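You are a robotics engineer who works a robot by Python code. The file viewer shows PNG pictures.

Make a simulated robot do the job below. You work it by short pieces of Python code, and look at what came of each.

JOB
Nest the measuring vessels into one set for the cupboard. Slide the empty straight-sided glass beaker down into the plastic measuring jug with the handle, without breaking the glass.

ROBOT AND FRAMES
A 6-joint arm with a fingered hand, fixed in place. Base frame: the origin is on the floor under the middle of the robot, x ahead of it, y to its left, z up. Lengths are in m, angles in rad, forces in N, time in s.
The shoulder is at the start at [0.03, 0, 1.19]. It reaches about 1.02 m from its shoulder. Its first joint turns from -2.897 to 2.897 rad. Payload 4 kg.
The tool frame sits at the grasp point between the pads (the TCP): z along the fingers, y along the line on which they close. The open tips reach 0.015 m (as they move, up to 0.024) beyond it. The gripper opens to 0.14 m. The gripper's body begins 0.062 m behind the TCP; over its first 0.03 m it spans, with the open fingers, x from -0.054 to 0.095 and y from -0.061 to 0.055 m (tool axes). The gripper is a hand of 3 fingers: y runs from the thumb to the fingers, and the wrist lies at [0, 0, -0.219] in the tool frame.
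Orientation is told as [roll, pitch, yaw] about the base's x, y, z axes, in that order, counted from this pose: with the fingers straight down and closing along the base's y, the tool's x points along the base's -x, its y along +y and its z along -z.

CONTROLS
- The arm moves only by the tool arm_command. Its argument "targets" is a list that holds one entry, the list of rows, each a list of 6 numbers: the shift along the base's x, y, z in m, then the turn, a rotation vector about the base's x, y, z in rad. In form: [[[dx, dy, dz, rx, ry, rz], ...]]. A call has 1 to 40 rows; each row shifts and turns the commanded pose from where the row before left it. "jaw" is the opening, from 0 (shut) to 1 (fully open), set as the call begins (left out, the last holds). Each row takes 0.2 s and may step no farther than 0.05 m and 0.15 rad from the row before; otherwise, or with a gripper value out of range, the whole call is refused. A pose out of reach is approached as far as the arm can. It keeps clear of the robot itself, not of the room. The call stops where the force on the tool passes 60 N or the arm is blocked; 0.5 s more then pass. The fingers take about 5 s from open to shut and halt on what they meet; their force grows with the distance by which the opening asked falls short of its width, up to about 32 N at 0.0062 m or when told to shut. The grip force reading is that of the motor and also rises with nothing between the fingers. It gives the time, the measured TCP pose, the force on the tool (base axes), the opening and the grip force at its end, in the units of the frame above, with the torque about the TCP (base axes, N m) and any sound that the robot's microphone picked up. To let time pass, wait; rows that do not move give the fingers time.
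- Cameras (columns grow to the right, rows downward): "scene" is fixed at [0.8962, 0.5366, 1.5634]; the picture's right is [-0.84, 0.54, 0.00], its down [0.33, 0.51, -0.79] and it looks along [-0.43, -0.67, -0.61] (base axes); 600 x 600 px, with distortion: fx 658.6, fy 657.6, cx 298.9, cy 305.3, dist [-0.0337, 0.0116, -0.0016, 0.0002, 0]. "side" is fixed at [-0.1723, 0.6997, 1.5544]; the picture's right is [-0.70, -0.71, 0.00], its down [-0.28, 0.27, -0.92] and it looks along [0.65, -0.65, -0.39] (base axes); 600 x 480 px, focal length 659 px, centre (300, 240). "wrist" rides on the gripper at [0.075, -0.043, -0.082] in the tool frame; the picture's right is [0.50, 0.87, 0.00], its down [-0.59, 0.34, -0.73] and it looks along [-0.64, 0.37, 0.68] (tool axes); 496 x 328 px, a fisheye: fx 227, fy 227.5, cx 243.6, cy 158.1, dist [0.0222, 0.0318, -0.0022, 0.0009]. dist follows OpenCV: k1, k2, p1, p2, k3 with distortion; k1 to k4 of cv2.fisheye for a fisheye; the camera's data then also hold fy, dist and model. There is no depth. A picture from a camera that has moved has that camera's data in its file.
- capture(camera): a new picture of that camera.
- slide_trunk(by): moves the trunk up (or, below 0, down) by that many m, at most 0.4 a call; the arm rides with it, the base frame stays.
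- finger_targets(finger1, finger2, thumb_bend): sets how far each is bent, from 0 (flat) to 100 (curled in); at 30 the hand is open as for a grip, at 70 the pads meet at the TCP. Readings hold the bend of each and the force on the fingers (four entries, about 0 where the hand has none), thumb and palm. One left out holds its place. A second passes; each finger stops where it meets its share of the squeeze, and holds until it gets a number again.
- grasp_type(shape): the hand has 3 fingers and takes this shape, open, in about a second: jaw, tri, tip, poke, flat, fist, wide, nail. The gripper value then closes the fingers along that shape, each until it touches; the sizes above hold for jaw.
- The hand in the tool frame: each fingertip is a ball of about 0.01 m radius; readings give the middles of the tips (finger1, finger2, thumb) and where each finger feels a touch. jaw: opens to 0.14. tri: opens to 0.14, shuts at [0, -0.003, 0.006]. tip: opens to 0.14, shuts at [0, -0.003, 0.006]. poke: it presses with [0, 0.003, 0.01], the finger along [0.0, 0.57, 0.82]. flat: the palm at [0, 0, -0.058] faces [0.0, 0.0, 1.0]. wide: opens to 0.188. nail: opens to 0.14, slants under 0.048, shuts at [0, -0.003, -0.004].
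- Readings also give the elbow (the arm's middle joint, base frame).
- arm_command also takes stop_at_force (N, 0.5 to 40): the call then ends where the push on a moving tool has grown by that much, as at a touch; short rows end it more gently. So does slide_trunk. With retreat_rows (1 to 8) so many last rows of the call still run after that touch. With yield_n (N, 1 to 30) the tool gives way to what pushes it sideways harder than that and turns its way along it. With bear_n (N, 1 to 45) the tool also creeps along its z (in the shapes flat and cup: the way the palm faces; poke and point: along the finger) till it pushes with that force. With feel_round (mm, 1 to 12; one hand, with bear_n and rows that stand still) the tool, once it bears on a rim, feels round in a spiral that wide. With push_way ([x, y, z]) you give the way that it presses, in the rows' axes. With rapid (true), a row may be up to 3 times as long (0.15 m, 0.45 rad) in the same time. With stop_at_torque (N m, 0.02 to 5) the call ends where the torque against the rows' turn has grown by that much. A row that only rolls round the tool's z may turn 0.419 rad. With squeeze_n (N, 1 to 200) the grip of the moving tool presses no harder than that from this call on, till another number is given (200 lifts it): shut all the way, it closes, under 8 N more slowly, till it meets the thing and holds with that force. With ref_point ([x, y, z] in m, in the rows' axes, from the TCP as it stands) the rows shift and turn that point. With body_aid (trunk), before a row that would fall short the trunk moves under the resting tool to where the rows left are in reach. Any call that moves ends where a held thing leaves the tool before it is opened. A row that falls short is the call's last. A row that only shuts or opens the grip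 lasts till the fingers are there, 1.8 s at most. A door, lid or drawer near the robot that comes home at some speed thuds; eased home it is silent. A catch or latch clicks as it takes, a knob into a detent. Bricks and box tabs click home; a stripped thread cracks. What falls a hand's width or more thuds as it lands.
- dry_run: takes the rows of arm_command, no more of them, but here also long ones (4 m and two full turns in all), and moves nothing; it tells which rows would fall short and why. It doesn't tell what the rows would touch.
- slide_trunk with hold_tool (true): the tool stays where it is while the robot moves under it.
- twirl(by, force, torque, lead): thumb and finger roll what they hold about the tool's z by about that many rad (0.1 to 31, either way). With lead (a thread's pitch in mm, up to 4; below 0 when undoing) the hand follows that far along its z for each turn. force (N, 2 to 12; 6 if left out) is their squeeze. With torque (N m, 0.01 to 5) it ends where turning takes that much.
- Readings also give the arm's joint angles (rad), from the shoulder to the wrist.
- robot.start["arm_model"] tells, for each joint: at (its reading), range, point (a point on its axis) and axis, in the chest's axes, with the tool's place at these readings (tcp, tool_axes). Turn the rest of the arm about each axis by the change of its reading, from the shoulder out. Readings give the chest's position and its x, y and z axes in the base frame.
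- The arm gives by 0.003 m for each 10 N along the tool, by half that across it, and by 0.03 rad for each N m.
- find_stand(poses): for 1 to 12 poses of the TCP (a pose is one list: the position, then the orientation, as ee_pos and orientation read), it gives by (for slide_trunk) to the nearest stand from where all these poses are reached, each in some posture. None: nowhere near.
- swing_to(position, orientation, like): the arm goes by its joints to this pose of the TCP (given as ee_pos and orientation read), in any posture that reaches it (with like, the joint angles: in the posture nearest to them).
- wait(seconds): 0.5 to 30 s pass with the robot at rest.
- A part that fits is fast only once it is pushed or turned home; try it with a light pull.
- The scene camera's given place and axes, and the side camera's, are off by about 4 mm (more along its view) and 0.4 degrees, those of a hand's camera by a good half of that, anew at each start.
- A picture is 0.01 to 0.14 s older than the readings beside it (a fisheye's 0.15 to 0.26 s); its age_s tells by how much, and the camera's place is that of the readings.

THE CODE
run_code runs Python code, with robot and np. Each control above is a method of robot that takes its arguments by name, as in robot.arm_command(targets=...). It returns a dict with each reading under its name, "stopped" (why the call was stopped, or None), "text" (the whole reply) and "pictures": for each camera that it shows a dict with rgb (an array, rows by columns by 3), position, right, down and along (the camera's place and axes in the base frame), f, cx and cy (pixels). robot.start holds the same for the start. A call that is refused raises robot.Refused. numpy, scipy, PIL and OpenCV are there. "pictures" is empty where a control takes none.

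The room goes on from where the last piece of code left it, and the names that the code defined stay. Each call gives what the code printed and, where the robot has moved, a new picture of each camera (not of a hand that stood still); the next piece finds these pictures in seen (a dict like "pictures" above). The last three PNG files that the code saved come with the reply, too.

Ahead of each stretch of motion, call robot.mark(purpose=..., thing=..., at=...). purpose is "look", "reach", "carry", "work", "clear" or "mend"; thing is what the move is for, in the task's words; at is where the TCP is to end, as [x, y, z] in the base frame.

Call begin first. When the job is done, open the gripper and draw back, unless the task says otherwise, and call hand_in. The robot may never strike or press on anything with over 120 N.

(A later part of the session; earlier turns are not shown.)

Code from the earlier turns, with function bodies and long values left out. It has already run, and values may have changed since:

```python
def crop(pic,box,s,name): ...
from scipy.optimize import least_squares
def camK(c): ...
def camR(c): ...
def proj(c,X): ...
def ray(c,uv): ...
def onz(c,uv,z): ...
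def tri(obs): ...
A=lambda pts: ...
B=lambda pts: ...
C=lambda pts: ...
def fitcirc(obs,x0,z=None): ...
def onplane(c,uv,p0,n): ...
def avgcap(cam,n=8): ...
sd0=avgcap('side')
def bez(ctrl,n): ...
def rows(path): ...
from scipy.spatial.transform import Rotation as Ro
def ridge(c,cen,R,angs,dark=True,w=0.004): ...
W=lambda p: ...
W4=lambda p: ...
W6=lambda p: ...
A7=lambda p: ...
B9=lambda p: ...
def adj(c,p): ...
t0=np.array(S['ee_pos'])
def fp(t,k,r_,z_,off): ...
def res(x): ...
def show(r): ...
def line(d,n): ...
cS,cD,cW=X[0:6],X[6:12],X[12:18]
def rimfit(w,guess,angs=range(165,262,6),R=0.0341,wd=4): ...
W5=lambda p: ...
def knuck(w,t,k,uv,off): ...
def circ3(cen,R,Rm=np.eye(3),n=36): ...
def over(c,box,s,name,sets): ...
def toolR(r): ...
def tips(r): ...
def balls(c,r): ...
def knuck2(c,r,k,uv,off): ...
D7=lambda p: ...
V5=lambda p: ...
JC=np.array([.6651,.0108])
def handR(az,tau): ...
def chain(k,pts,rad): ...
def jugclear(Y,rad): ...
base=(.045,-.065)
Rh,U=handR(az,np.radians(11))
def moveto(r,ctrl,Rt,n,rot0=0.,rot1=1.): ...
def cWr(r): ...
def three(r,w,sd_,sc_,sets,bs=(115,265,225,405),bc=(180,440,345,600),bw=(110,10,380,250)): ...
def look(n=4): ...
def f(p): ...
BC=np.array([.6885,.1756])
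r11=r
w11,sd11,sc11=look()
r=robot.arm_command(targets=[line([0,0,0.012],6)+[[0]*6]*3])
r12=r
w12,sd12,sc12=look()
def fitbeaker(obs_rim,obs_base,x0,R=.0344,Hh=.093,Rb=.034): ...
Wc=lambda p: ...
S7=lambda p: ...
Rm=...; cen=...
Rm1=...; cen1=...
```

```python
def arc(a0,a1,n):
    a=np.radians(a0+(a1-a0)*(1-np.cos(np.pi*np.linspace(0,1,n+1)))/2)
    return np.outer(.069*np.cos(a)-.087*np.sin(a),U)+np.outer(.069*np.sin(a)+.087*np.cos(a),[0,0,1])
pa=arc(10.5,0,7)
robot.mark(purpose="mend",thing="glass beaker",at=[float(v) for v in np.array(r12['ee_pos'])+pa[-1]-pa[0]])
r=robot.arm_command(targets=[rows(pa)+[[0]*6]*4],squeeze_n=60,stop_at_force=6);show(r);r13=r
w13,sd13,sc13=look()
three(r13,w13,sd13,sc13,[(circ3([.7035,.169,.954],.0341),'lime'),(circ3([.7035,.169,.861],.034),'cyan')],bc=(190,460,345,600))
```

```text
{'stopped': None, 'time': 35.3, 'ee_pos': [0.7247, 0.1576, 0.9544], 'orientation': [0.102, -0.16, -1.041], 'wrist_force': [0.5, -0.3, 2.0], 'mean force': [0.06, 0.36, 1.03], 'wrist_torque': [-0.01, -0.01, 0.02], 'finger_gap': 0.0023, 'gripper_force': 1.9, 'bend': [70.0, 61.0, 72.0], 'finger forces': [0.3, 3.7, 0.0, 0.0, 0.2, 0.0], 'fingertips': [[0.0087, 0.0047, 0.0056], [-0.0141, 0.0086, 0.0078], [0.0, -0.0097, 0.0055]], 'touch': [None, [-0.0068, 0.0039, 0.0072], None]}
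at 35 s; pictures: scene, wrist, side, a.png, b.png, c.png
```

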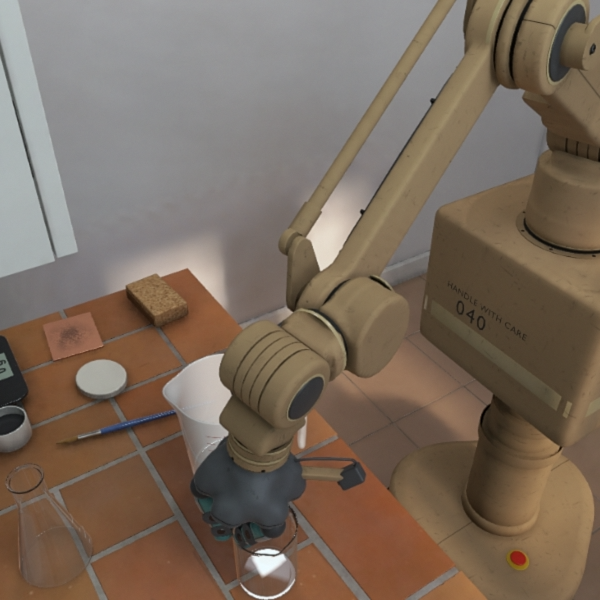

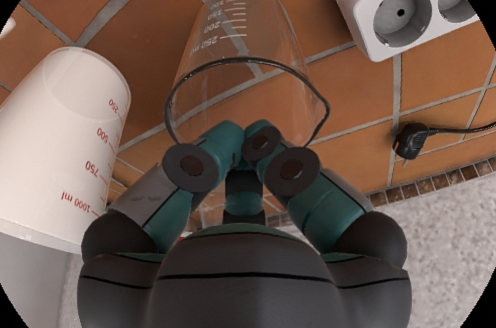

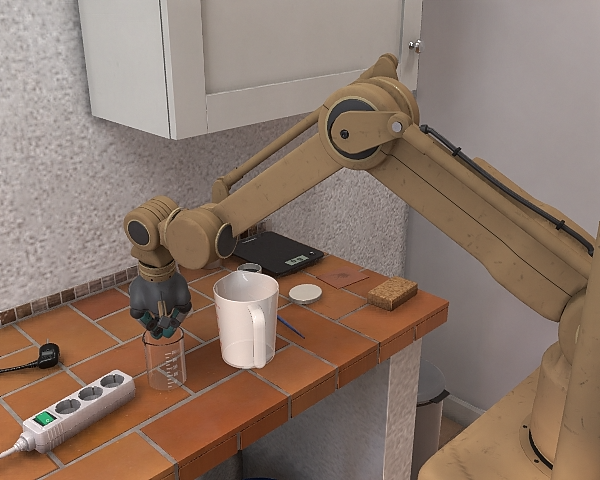

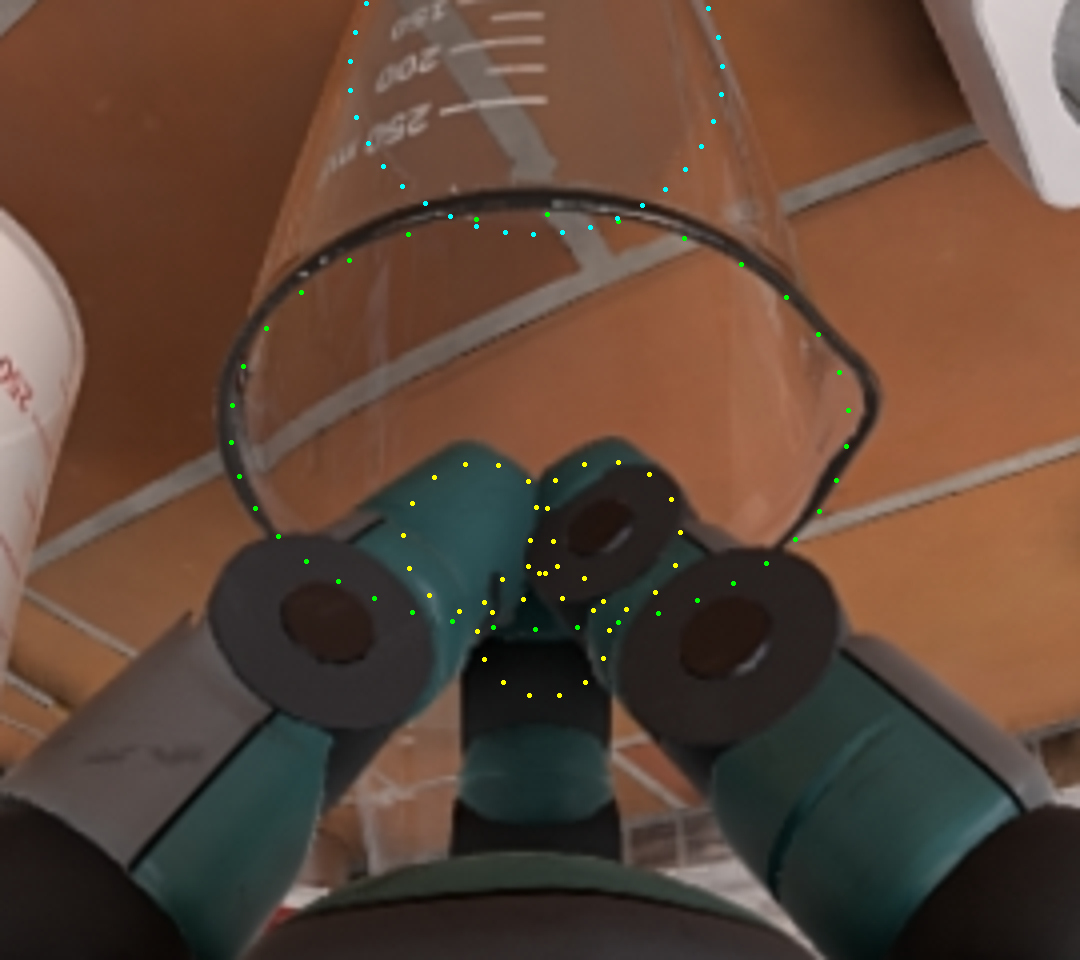

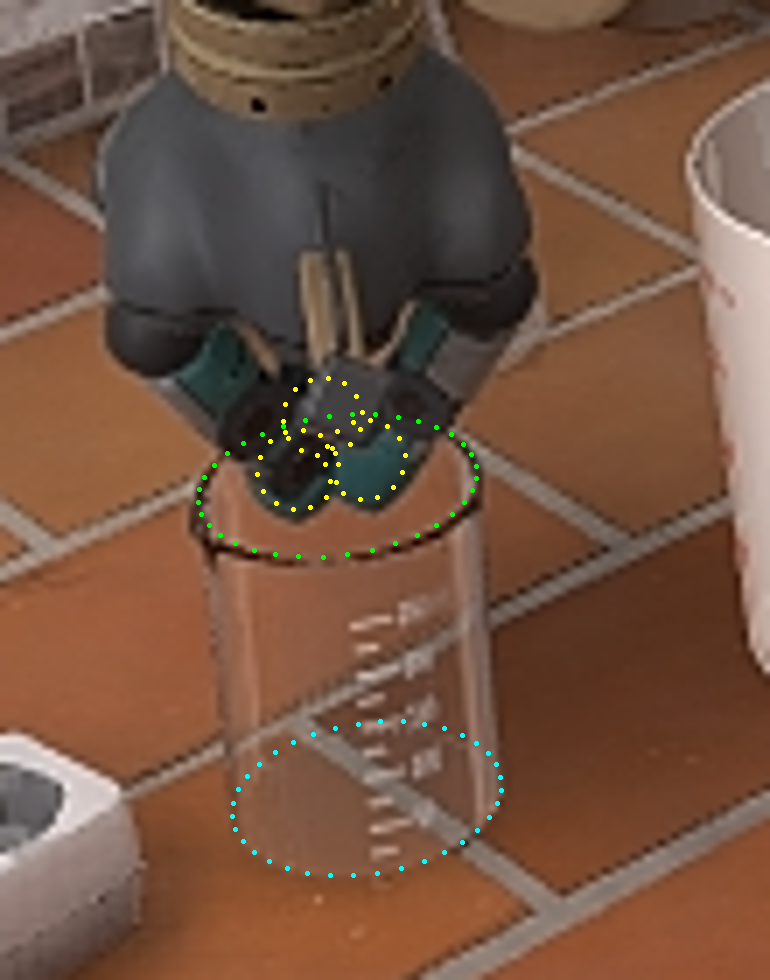

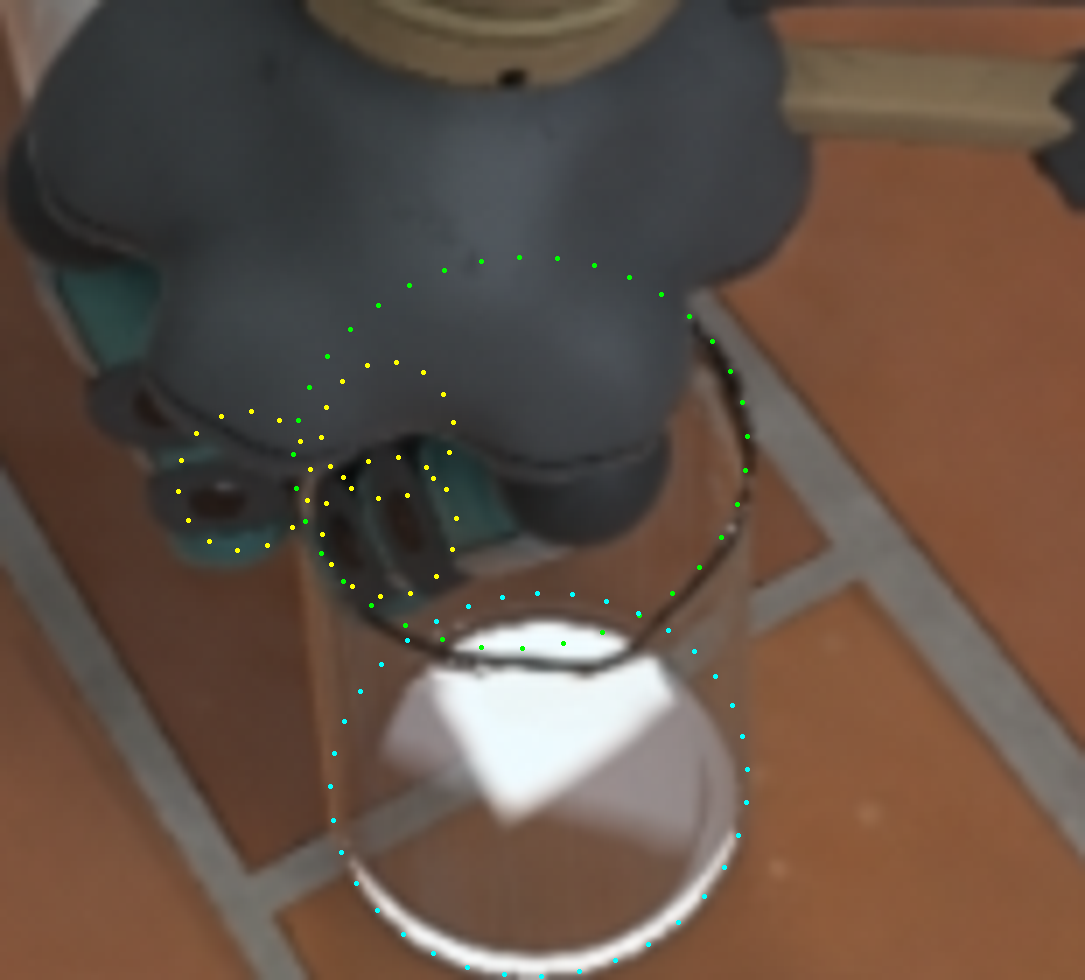

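```python
r=robot.finger_targets(finger2=78);show(r)
r=robot.wait(seconds=1.0);show(r);r14=r
w14,sd14,sc14=look()
three(r14,w14,sd14,sc14,[(circ3([.7035,.169,.954],.0341),'lime'),(circ3([.7035,.169,.861],.034),'cyan')],bc=(180,460,335,600))
```

```text
{'stopped': None, 'time': 36.3, 'ee_pos': [0.7249, 0.1576, 0.9542], 'orientation': [0.102, -0.16, -1.041], 'wrist_force': [0.0, 0.8, 1.0], 'mean force': [0.15, 0.2, 1.58], 'wrist_torque': [0.03, -0.02, 0.01], 'finger_gap': 0.001, 'gripper_force': 4.7, 'bend': [70.0, 61.0, 70.0], 'finger forces': [1.5, 8.0, 0.0, 0.1, 0.0, 0.1], 'fingertips': [[0.0095, 0.0052, 0.0063], [-0.0141, 0.0086, 0.0078], [0.0004, -0.0069, 0.0038]], 'touch': [[0.0103, 0.017, -0.0003], [-0.0069, 0.004, 0.0063], None]}
{'stopped': None, 'time': 37.3, 'ee_pos': [0.7248, 0.1576, 0.9541], 'orientation': [0.102, -0.16, -1.041], 'wrist_force': [-0.2, -0.4, 1.0], 'mean force': [0.12, -0.09, 0.67], 'wrist_torque': [0.02, -0.05, 0.0], 'finger_gap': 0.001, 'gripper_force': 4.6, 'bend': [70.0, 61.0, 70.0], 'finger forces': [1.3, 7.9, 0.0, 0.0, 0.1, 0.0], 'fingertips': [[0.0095, 0.0052, 0.0063], [-0.0141, 0.0086, 0.0078], [0.0004, -0.0069, 0.0038]], 'touch': [[0.0102, 0.0171, -0.001], [-0.0075, 0.0042, 0.006], None]}
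at 37 s; pictures: scene, wrist, side, a.png, b.png, c.png
```

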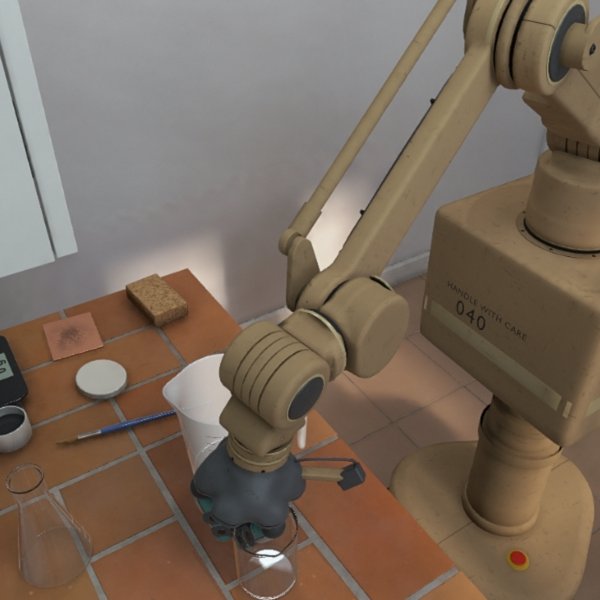

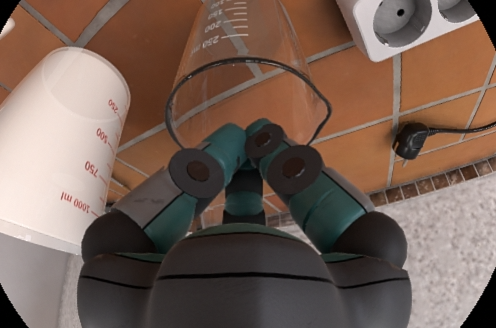

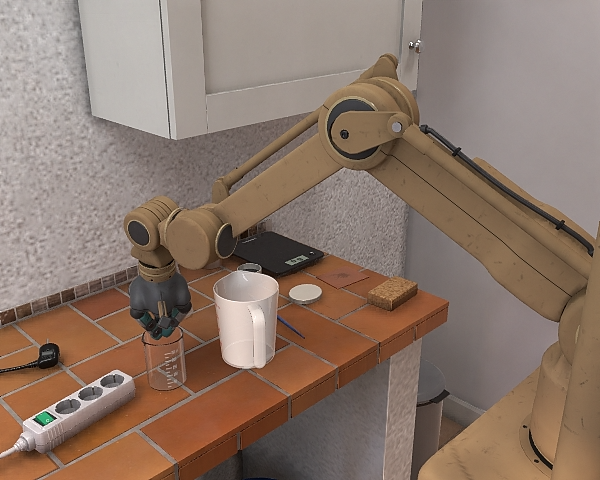

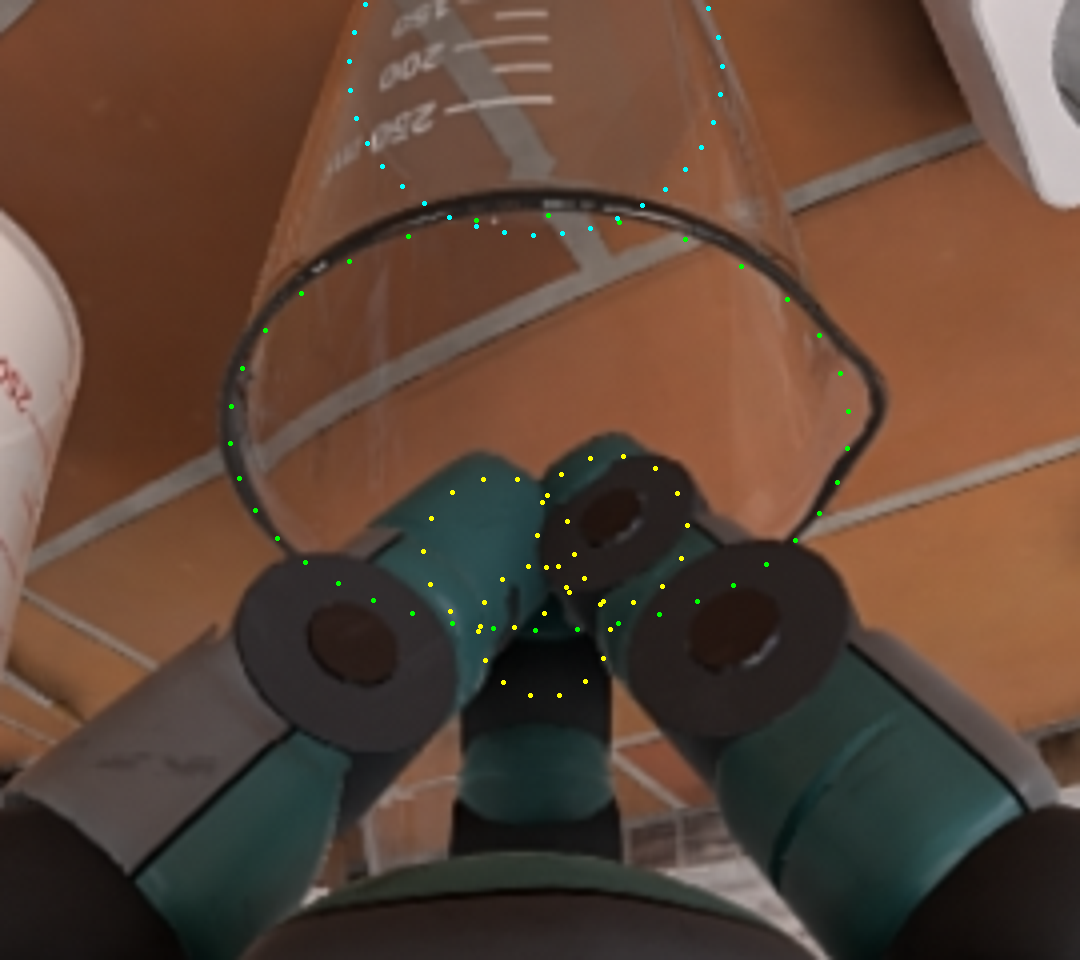

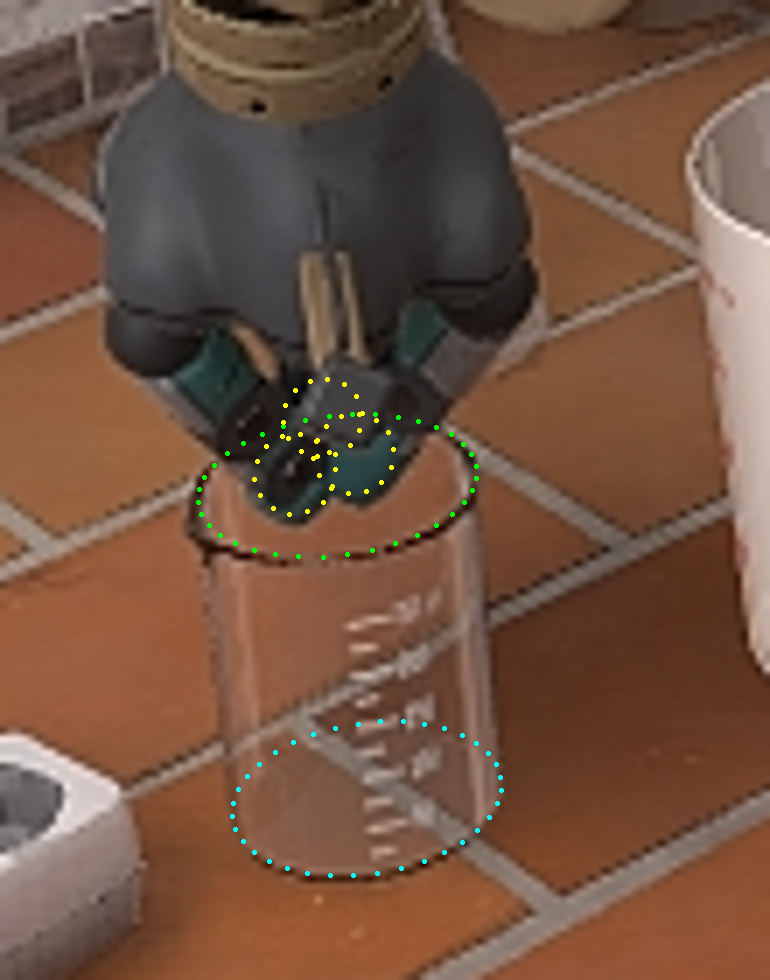

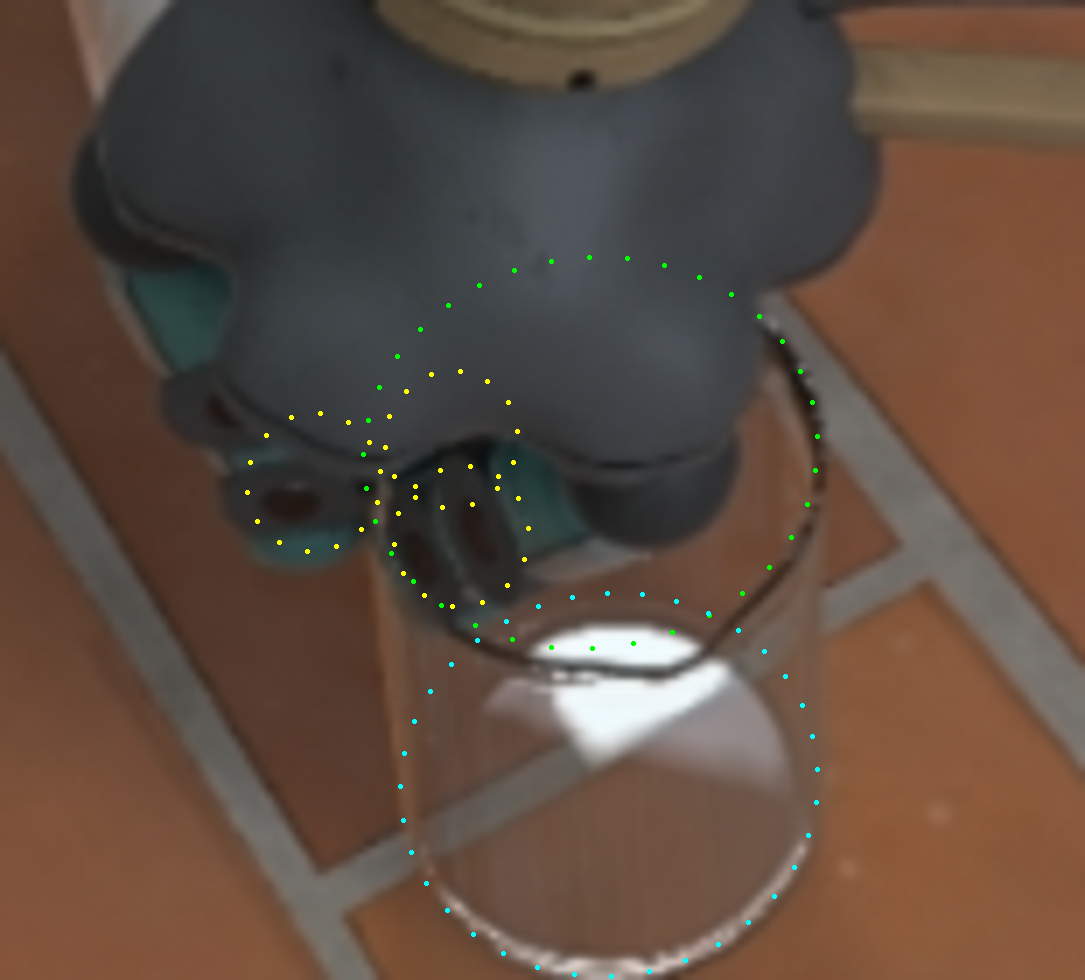

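```python
robot.mark(purpose="carry",thing="glass beaker",at=[0.725,0.1576,0.968])
r=robot.arm_command(targets=[line([0,0,0.014],6)+[[0]*6]*3]);show(r);r15=r
w15,sd15,sc15=look()
three(r15,w15,sd15,sc15,[(circ3([.7035,.169,.968],.0341),'lime'),(circ3([.7035,.169,.875],.034),'cyan')],bc=(180,460,335,600))
```

```text
{'stopped': None, 'time': 39.6, 'ee_pos': [0.7276, 0.1576, 0.9673], 'orientation': [0.101, -0.162, -1.041], 'wrist_force': [-0.1, 1.2, -0.9], 'mean force': [-0.05, -0.05, -0.93], 'wrist_torque': [0.01, 0.0, 0.05], 'finger_gap': 0.002, 'gripper_force': 7.9, 'bend': [71.0, 61.0, 70.0], 'finger forces': [1.6, 6.9, 0.1, 0.1, 8.0, 0.1], 'fingertips': [[0.0095, 0.0052, 0.0063], [-0.0133, 0.0082, 0.0085], [0.0, -0.0092, 0.0053]], 'touch': [[0.0104, 0.0163, 0.0006], [-0.007, 0.0043, 0.0067], [-0.0034, -0.0071, 0.0034]]}
at 40 s; pictures: scene, wrist, side, a.png, b.png, c.png
```

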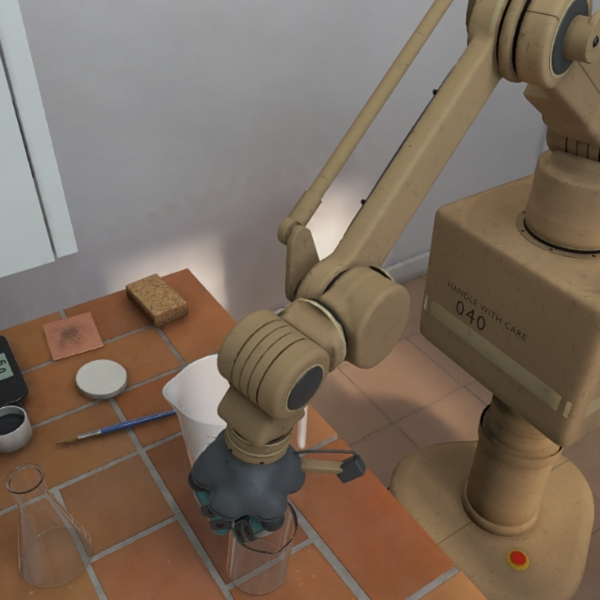

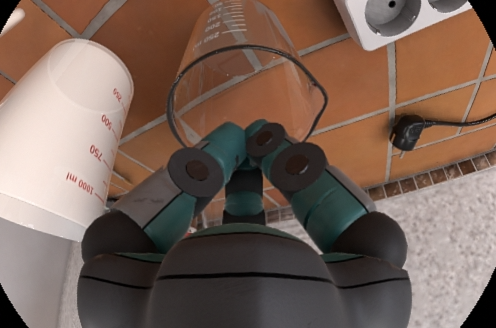

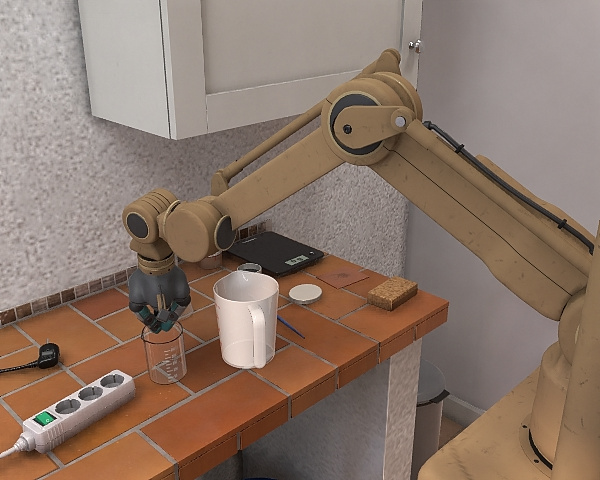

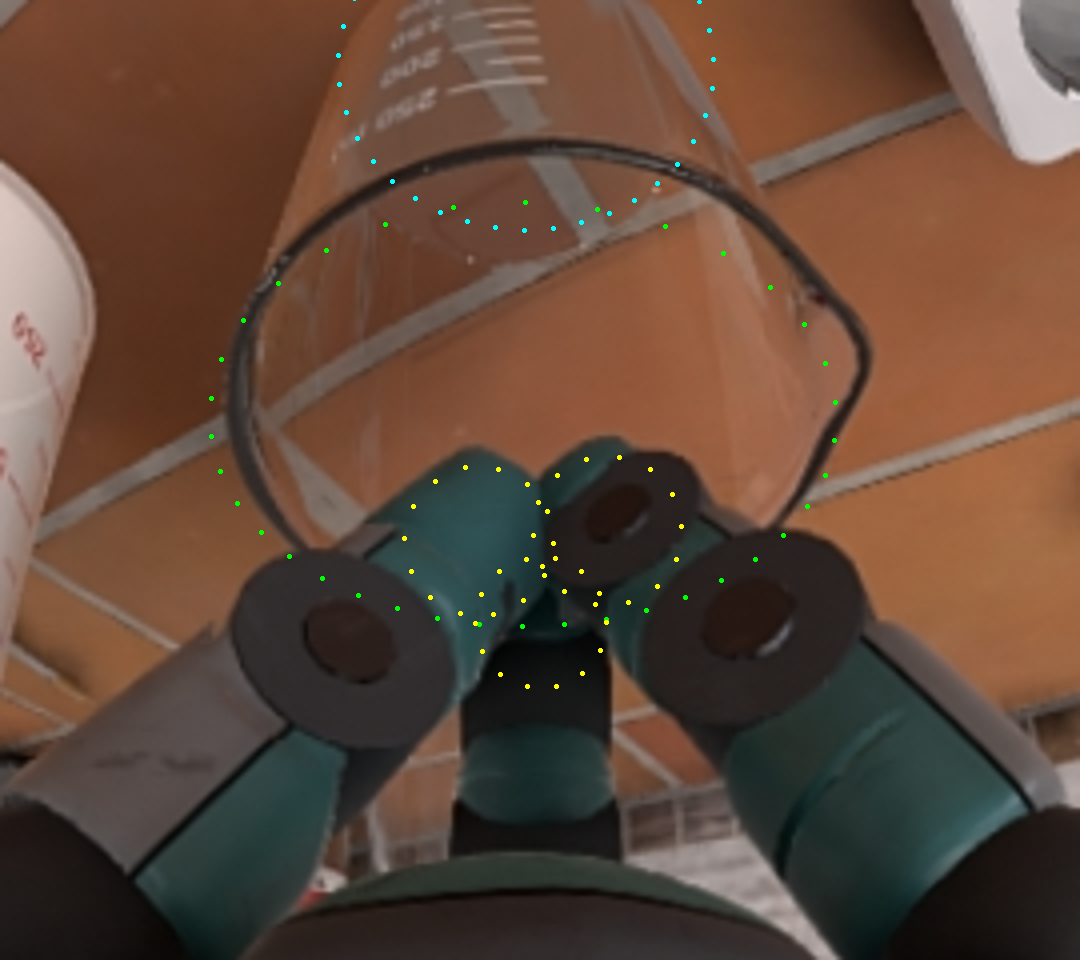

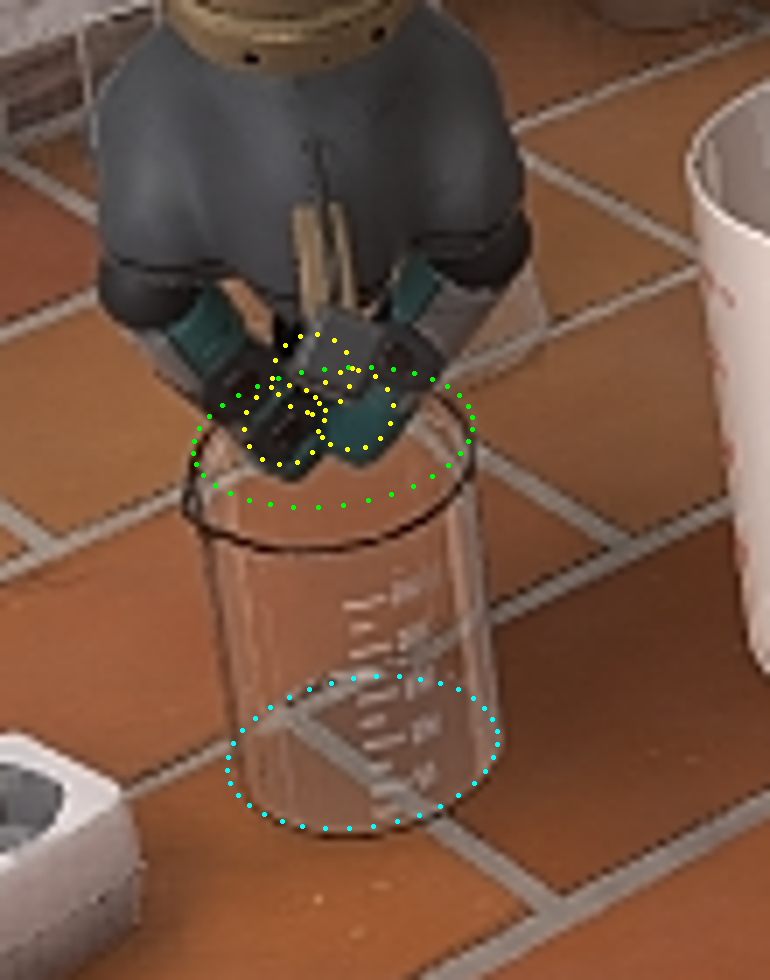

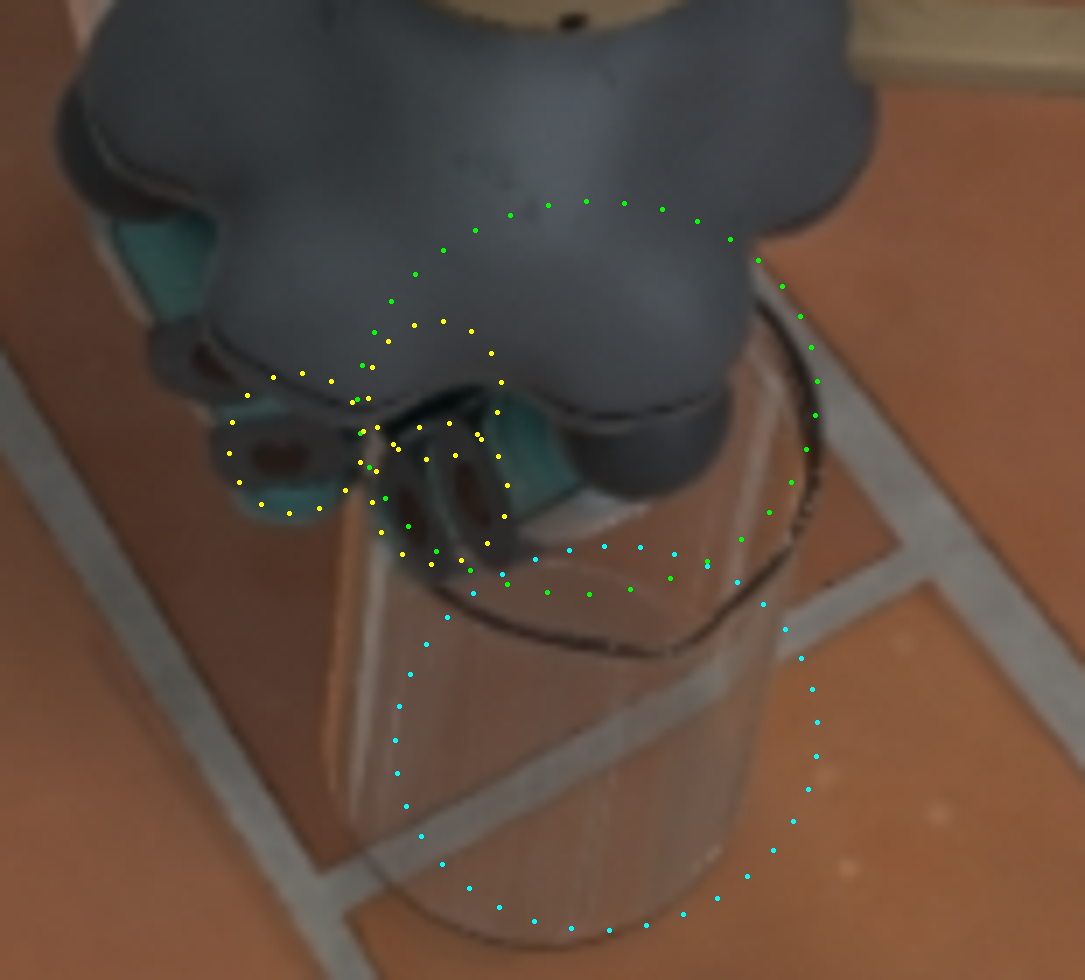

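```python
S7=lambda p:np.array(p,float)/7+[180,460]-.5
cen,Rm=fitbeaker([(adj(w15,cWr(r15)),Wc([(285,535),(245,450),(240,360),(275,275),(345,207),(430,166),(540,148),(640,160),(720,190),(795,505)])),(adj(sd15,cD),D7([(250,542),(310,550),(380,540),(440,510),(473,455)])),(adj(sc15,cS),S7([(770,315),(808,380),(817,470),(470,608)]))],
 [(adj(sc15,cS),S7([(375,870),(420,912),(480,938),(550,946),(630,930),(690,888)])),(adj(sd15,cD),D7([(245,795),(290,826),(350,834),(430,817),(485,780)]))],[.705,.170,.963,-.1,-.1])
print((tips(r15)-cen)@Rm,np.hypot(*((tips(r15)-cen)@Rm)[:,:2].T))
def rimrow(w,cols=(205,225,245,265,285)):
    g=np.asarray(w['rgb'],float)[:,:,0];out=[]
    for c_ in cols:
        v=g[35:100,c_-1:c_+2].mean(1);i=np.argmin(np.convolve(v,np.ones(3)/3,'same')[3:-3])+3
        k=np.arange(i-3,i+4);ww=np.clip(np.median(v)*.85-v[k],0,None);out.append(35+(k*ww).sum()/ww.sum())
    return np.round(out,2)
r=robot.wait(seconds=2);show(r);r16=r
w16,sd16,sc16=look()
print(rimrow(w12),rimrow(w14),rimrow(w15),rimrow(w16))
three(r16,w16,sd16,sc16,[(circ3(cen,.0344,Rm),'lime'),(circ3(cen-Rm[:,2]*.093,.034,Rm),'cyan')],bc=(180,460,335,600))
```

```text
top [0.7047 0.1705 0.9624] base [0.7128 0.1621 0.8702] lean along U -6.9 lat 2.1 lowest 0.8649 rms 0.73
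[[ 0.0232987  -0.00232904 -0.00461446]
 [ 0.03762307 -0.02042147 -0.00568972]
 [ 0.01568678 -0.01783869 -0.00426907]] [0.02341482 0.04280808 0.02375487]
{'stopped': None, 'time': 41.6, 'ee_pos': [0.7276, 0.1576, 0.9673], 'orientation': [0.101, -0.162, -1.041], 'wrist_force': [0.2, 0.3, 0.2], 'mean force': [0.13, -0.3, -0.78], 'wrist_torque': [0.0, -0.03, -0.02], 'finger_gap': 0.0021, 'gripper_force': 3.5, 'bend': [72.0, 61.0, 75.0], 'finger forces': [0.9, 6.9, 0.0, 0.0, 0.4, 0.0], 'fingertips': [[0.0078, 0.0056, 0.0051], [-0.0138, 0.0079, 0.0077], [0.0004, -0.011, 0.0061]], 'touch': [[0.0102, 0.015, 0.0022], [-0.0074, 0.004, 0.0077], [-0.0081, -0.0213, 0.0011]]}
[51.61 44.73 42.77 45.37 53.39] [66.71 61.2  58.77 60.27 66.66] [55.88 48.78 46.15 48.2  54.66] [49.6  42.96 41.   43.91 51.89]
at 42 s; pictures: scene, wrist, side, a.png, b.png, c.png
```

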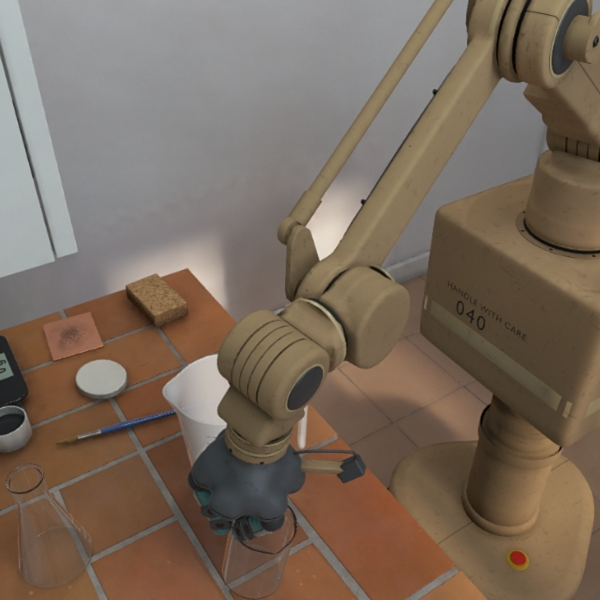

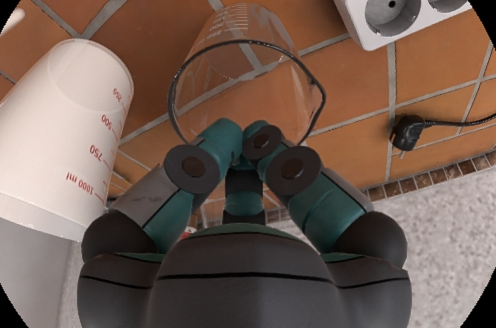

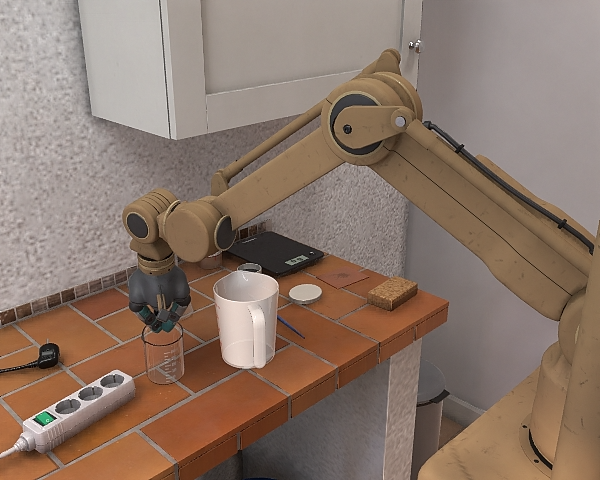

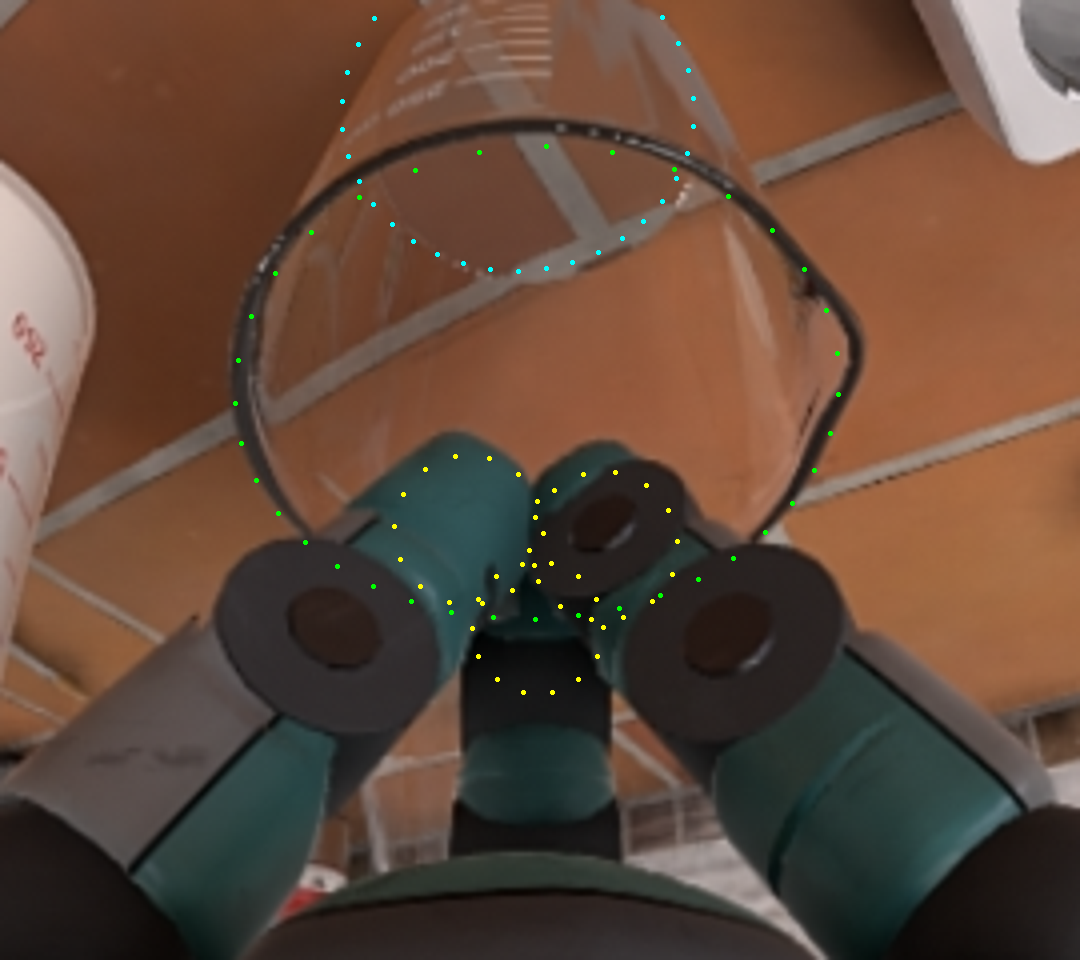

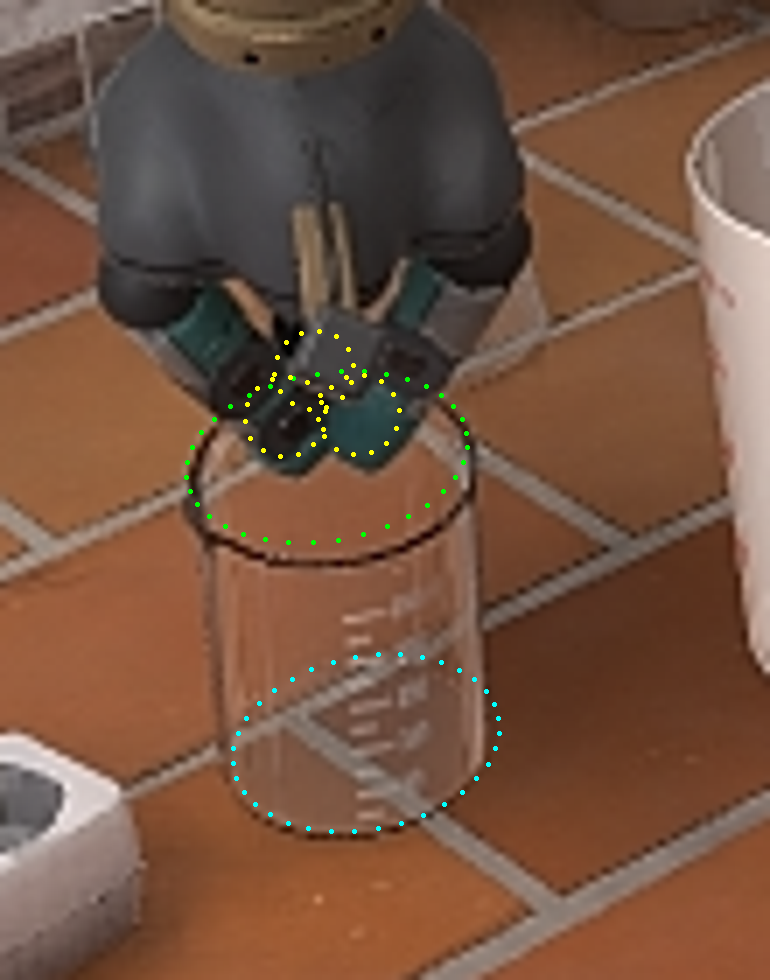

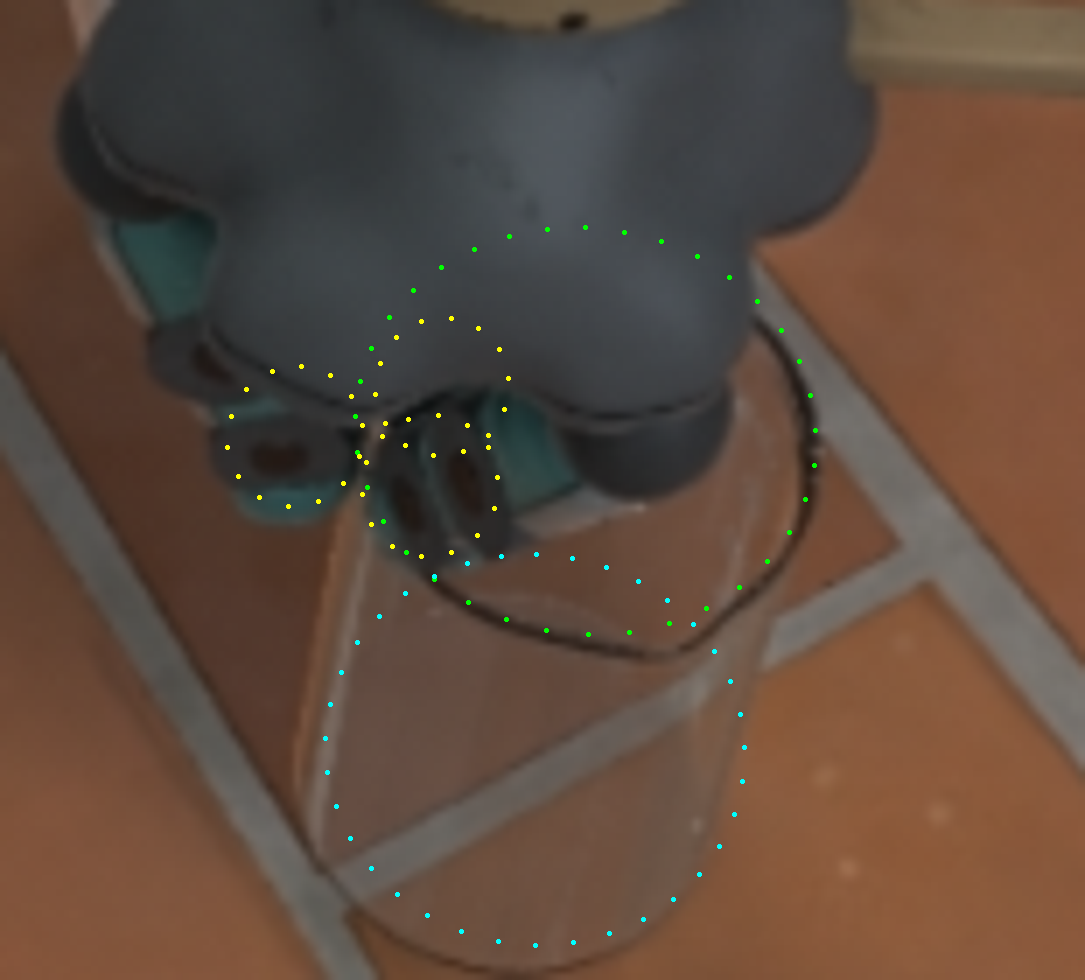

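```python
cen,Rm=fitbeaker([(adj(w16,cWr(r16)),Wc([(300,530),(252,440),(242,350),(272,255),(345,182),(430,142),(540,125),(640,140),(720,175),(790,505)])),(adj(sd16,cD),D7([(250,555),(320,563),(390,550),(445,520),(473,460)])),(adj(sc16,cS),S7([(765,325),(800,385),(812,470),(470,605)]))],
 [(adj(sc16,cS),S7([(340,900),(400,945),(460,966),(530,972),(610,953),(670,910)])),(adj(sd16,cD),D7([(232,795),(275,824),(335,833),(410,818),(465,785)]))],[.705,.170,.963,-.1,-.1])
print((tips(r16)-cen)@Rm,np.hypot(*((tips(r16)-cen)@Rm)[:,:2].T))
print('rim at pinch, rel TCP',(cen+Rm@U*.0344)-r16['ee_pos'])
for nm,w_,r_ in [('11',w11,r11),('13',w13,r13),('14',w14,r14)]: print(nm,rimrow(w_))
ZT=.859;JZ=1.005
parts={'f1':chain(0,[base,(.0275,-.027),(.016,-.004),(.010,.006)],[.0125,.0115,.0105]),
'th':chain(2,[base,(.034,-.026),(.010,.005)],[.0125,.011]),
'f2':chain(1,[base,(.032,-.026),(.021,-.002),(.0165,.009)],[.0125,.0115,.0105]),
'body':np.c_[circ3([0,0,.068],.050),np.full(36,.006)]}
for D in (.008,.012,.016):
  for tau in (5,7,9,11):
   for off in (.012,.016):
    Rq,u=handR(np.radians(-29),np.radians(tau))
    m=Rq.apply([-.0043,-.0025,-.0055])
    T=np.r_[JC,ZT+.003+.095-D]+u*(.021-off)-m
    print(D,tau,off,T.round(4),{k:float(round(1000*jugclear(Rq.apply(v[:,:3])+T,v[:,3]),1)) for k,v in parts.items()},'cam z',(Rq.apply([-.075,-.043,.082])+T)[2].round(3))
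# hand body and camera outline from the start picture
c=adj(sd0,cD);over(c,(410,60,545,140),8,'a.png',[(circ3(t0+[0,0,.062],.050),'lime'),(circ3(t0+[0,0,.068],.056),'cyan'),([t0+[-.075,-.043,.082],t0+[-.075,-.043,.072]],'red')])
```

```text
top [0.7044 0.1702 0.96  ] base [0.7199 0.163  0.8686] lean along U -10.6 lat -0.7 lowest 0.8614 rms 0.63
[[ 0.02486435 -0.00345583 -0.00286398]
 [ 0.03792464 -0.02084047 -0.00527496]
 [ 0.01441408 -0.01833394 -0.00373201]] [0.02510336 0.04327359 0.02332164]
rim at pinch, rel TCP [ 0.00631388 -0.00383423 -0.0009946 ]
11 [68.54 63.36 61.61 63.23 69.69]
13 [66.15 60.61 59.09 60.39 67.61]
14 [66.71 61.2  58.77 60.27 66.66]
0.008 5 0.012 [0.6769 0.0043 0.9549] {'f1': 7.4, 'th': 6.5, 'f2': -3.3, 'body': 12.8} cam z 1.029
0.008 5 0.016 [0.6734 0.0062 0.9549] {'f1': 6.0, 'th': 5.0, 'f2': 0.5, 'body': 11.4} cam z 1.029
0.008 7 0.012 [0.6767 0.0044 0.9551] {'f1': 6.3, 'th': 5.5, 'f2': -1.2, 'body': 11.2} cam z 1.026
0.008 7 0.016 [0.6732 0.0063 0.9551] {'f1': 4.8, 'th': 3.9, 'f2': 2.8, 'body': 8.5} cam z 1.026
0.008 9 0.012 [0.6765 0.0045 0.9552] {'f1': 5.0, 'th': 4.5, 'f2': 1.1, 'body': 8.2} cam z 1.023
0.008 9 0.016 [0.673  0.0064 0.9552] {'f1': 3.4, 'th': 2.7, 'f2': 5.0, 'body': 5.6} cam z 1.023
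0.008 11 0.012 [0.6763 0.0046 0.9553] {'f1': 3.7, 'th': 3.2, 'f2': 3.3, 'body': 5.2} cam z 1.019
0.008 11 0.016 [0.6728 0.0065 0.9553] {'f1': 1.9, 'th': 1.3, 'f2': 7.3, 'body': 2.7} cam z 1.019
0.012 5 0.012 [0.6769 0.0043 0.9509] {'f1': 5.6, 'th': 5.3, 'f2': -4.2, 'body': 9.3} cam z 1.025
0.012 5 0.016 [0.6734 0.0062 0.9509] {'f1': 4.2, 'th': 3.8, 'f2': -0.5, 'body': 8.5} cam z 1.025
0.012 7 0.012 [0.6767 0.0044 0.9511] {'f1': 4.4, 'th': 4.2, 'f2': -2.0, 'body': 8.4} cam z 1.022
0.012 7 0.016 [0.6732 0.0063 0.9511] {'f1': 2.9, 'th': 2.6, 'f2': 2.0, 'body': 5.6} cam z 1.022
0.012 9 0.012 [0.6765 0.0045 0.9512] {'f1': 3.1, 'th': 3.1, 'f2': 0.4, 'body': 5.9} cam z 1.019
0.012 9 0.016 [0.673  0.0064 0.9512] {'f1': 1.4, 'th': 1.3, 'f2': 4.3, 'body': 2.6} cam z 1.019
0.012 11 0.012 [0.6763 0.0046 0.9513] {'f1': 1.7, 'th': 1.7, 'f2': 2.8, 'body': 3.0} cam z 1.015
0.012 11 0.016 [0.6728 0.0065 0.9513] {'f1': -0.2, 'th': -0.2, 'f2': 6.7, 'body': -0.4} cam z 1.015
0.016 5 0.012 [0.6769 0.0043 0.9469] {'f1': 4.1, 'th': 4.1, 'f2': -5.1, 'body': 5.8} cam z 1.021
0.016 5 0.016 [0.6734 0.0062 0.9469] {'f1': 2.6, 'th': 2.6, 'f2': -1.4, 'body': 5.9} cam z 1.021
0.016 7 0.012 [0.6767 0.0044 0.9471] {'f1': 3.0, 'th': 3.0, 'f2': -2.7, 'body': 5.7} cam z 1.018
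0.016 7 0.016 [0.6732 0.0063 0.9471] {'f1': 1.3, 'th': 1.3, 'f2': 1.3, 'body': 3.5} cam z 1.018
0.016 9 0.012 [0.6765 0.0045 0.9472] {'f1': 1.8, 'th': 1.8, 'f2': -0.3, 'body': 4.2} cam z 1.015
0.016 9 0.016 [0.673  0.0064 0.9472] {'f1': -0.1, 'th': -0.1, 'f2': 3.7, 'body': 0.7} cam z 1.015
0.016 11 0.012 [0.6763 0.0046 0.9473] {'f1': 0.5, 'th': 0.6, 'f2': 2.3, 'body': 2.1} cam z 1.011
0.016 11 0.016 [0.6728 0.0065 0.9473] {'f1': -1.5, 'th': -1.5, 'f2': 6.2, 'body': -1.8} cam z 1.011
at 42 s; pictures: a.png
```

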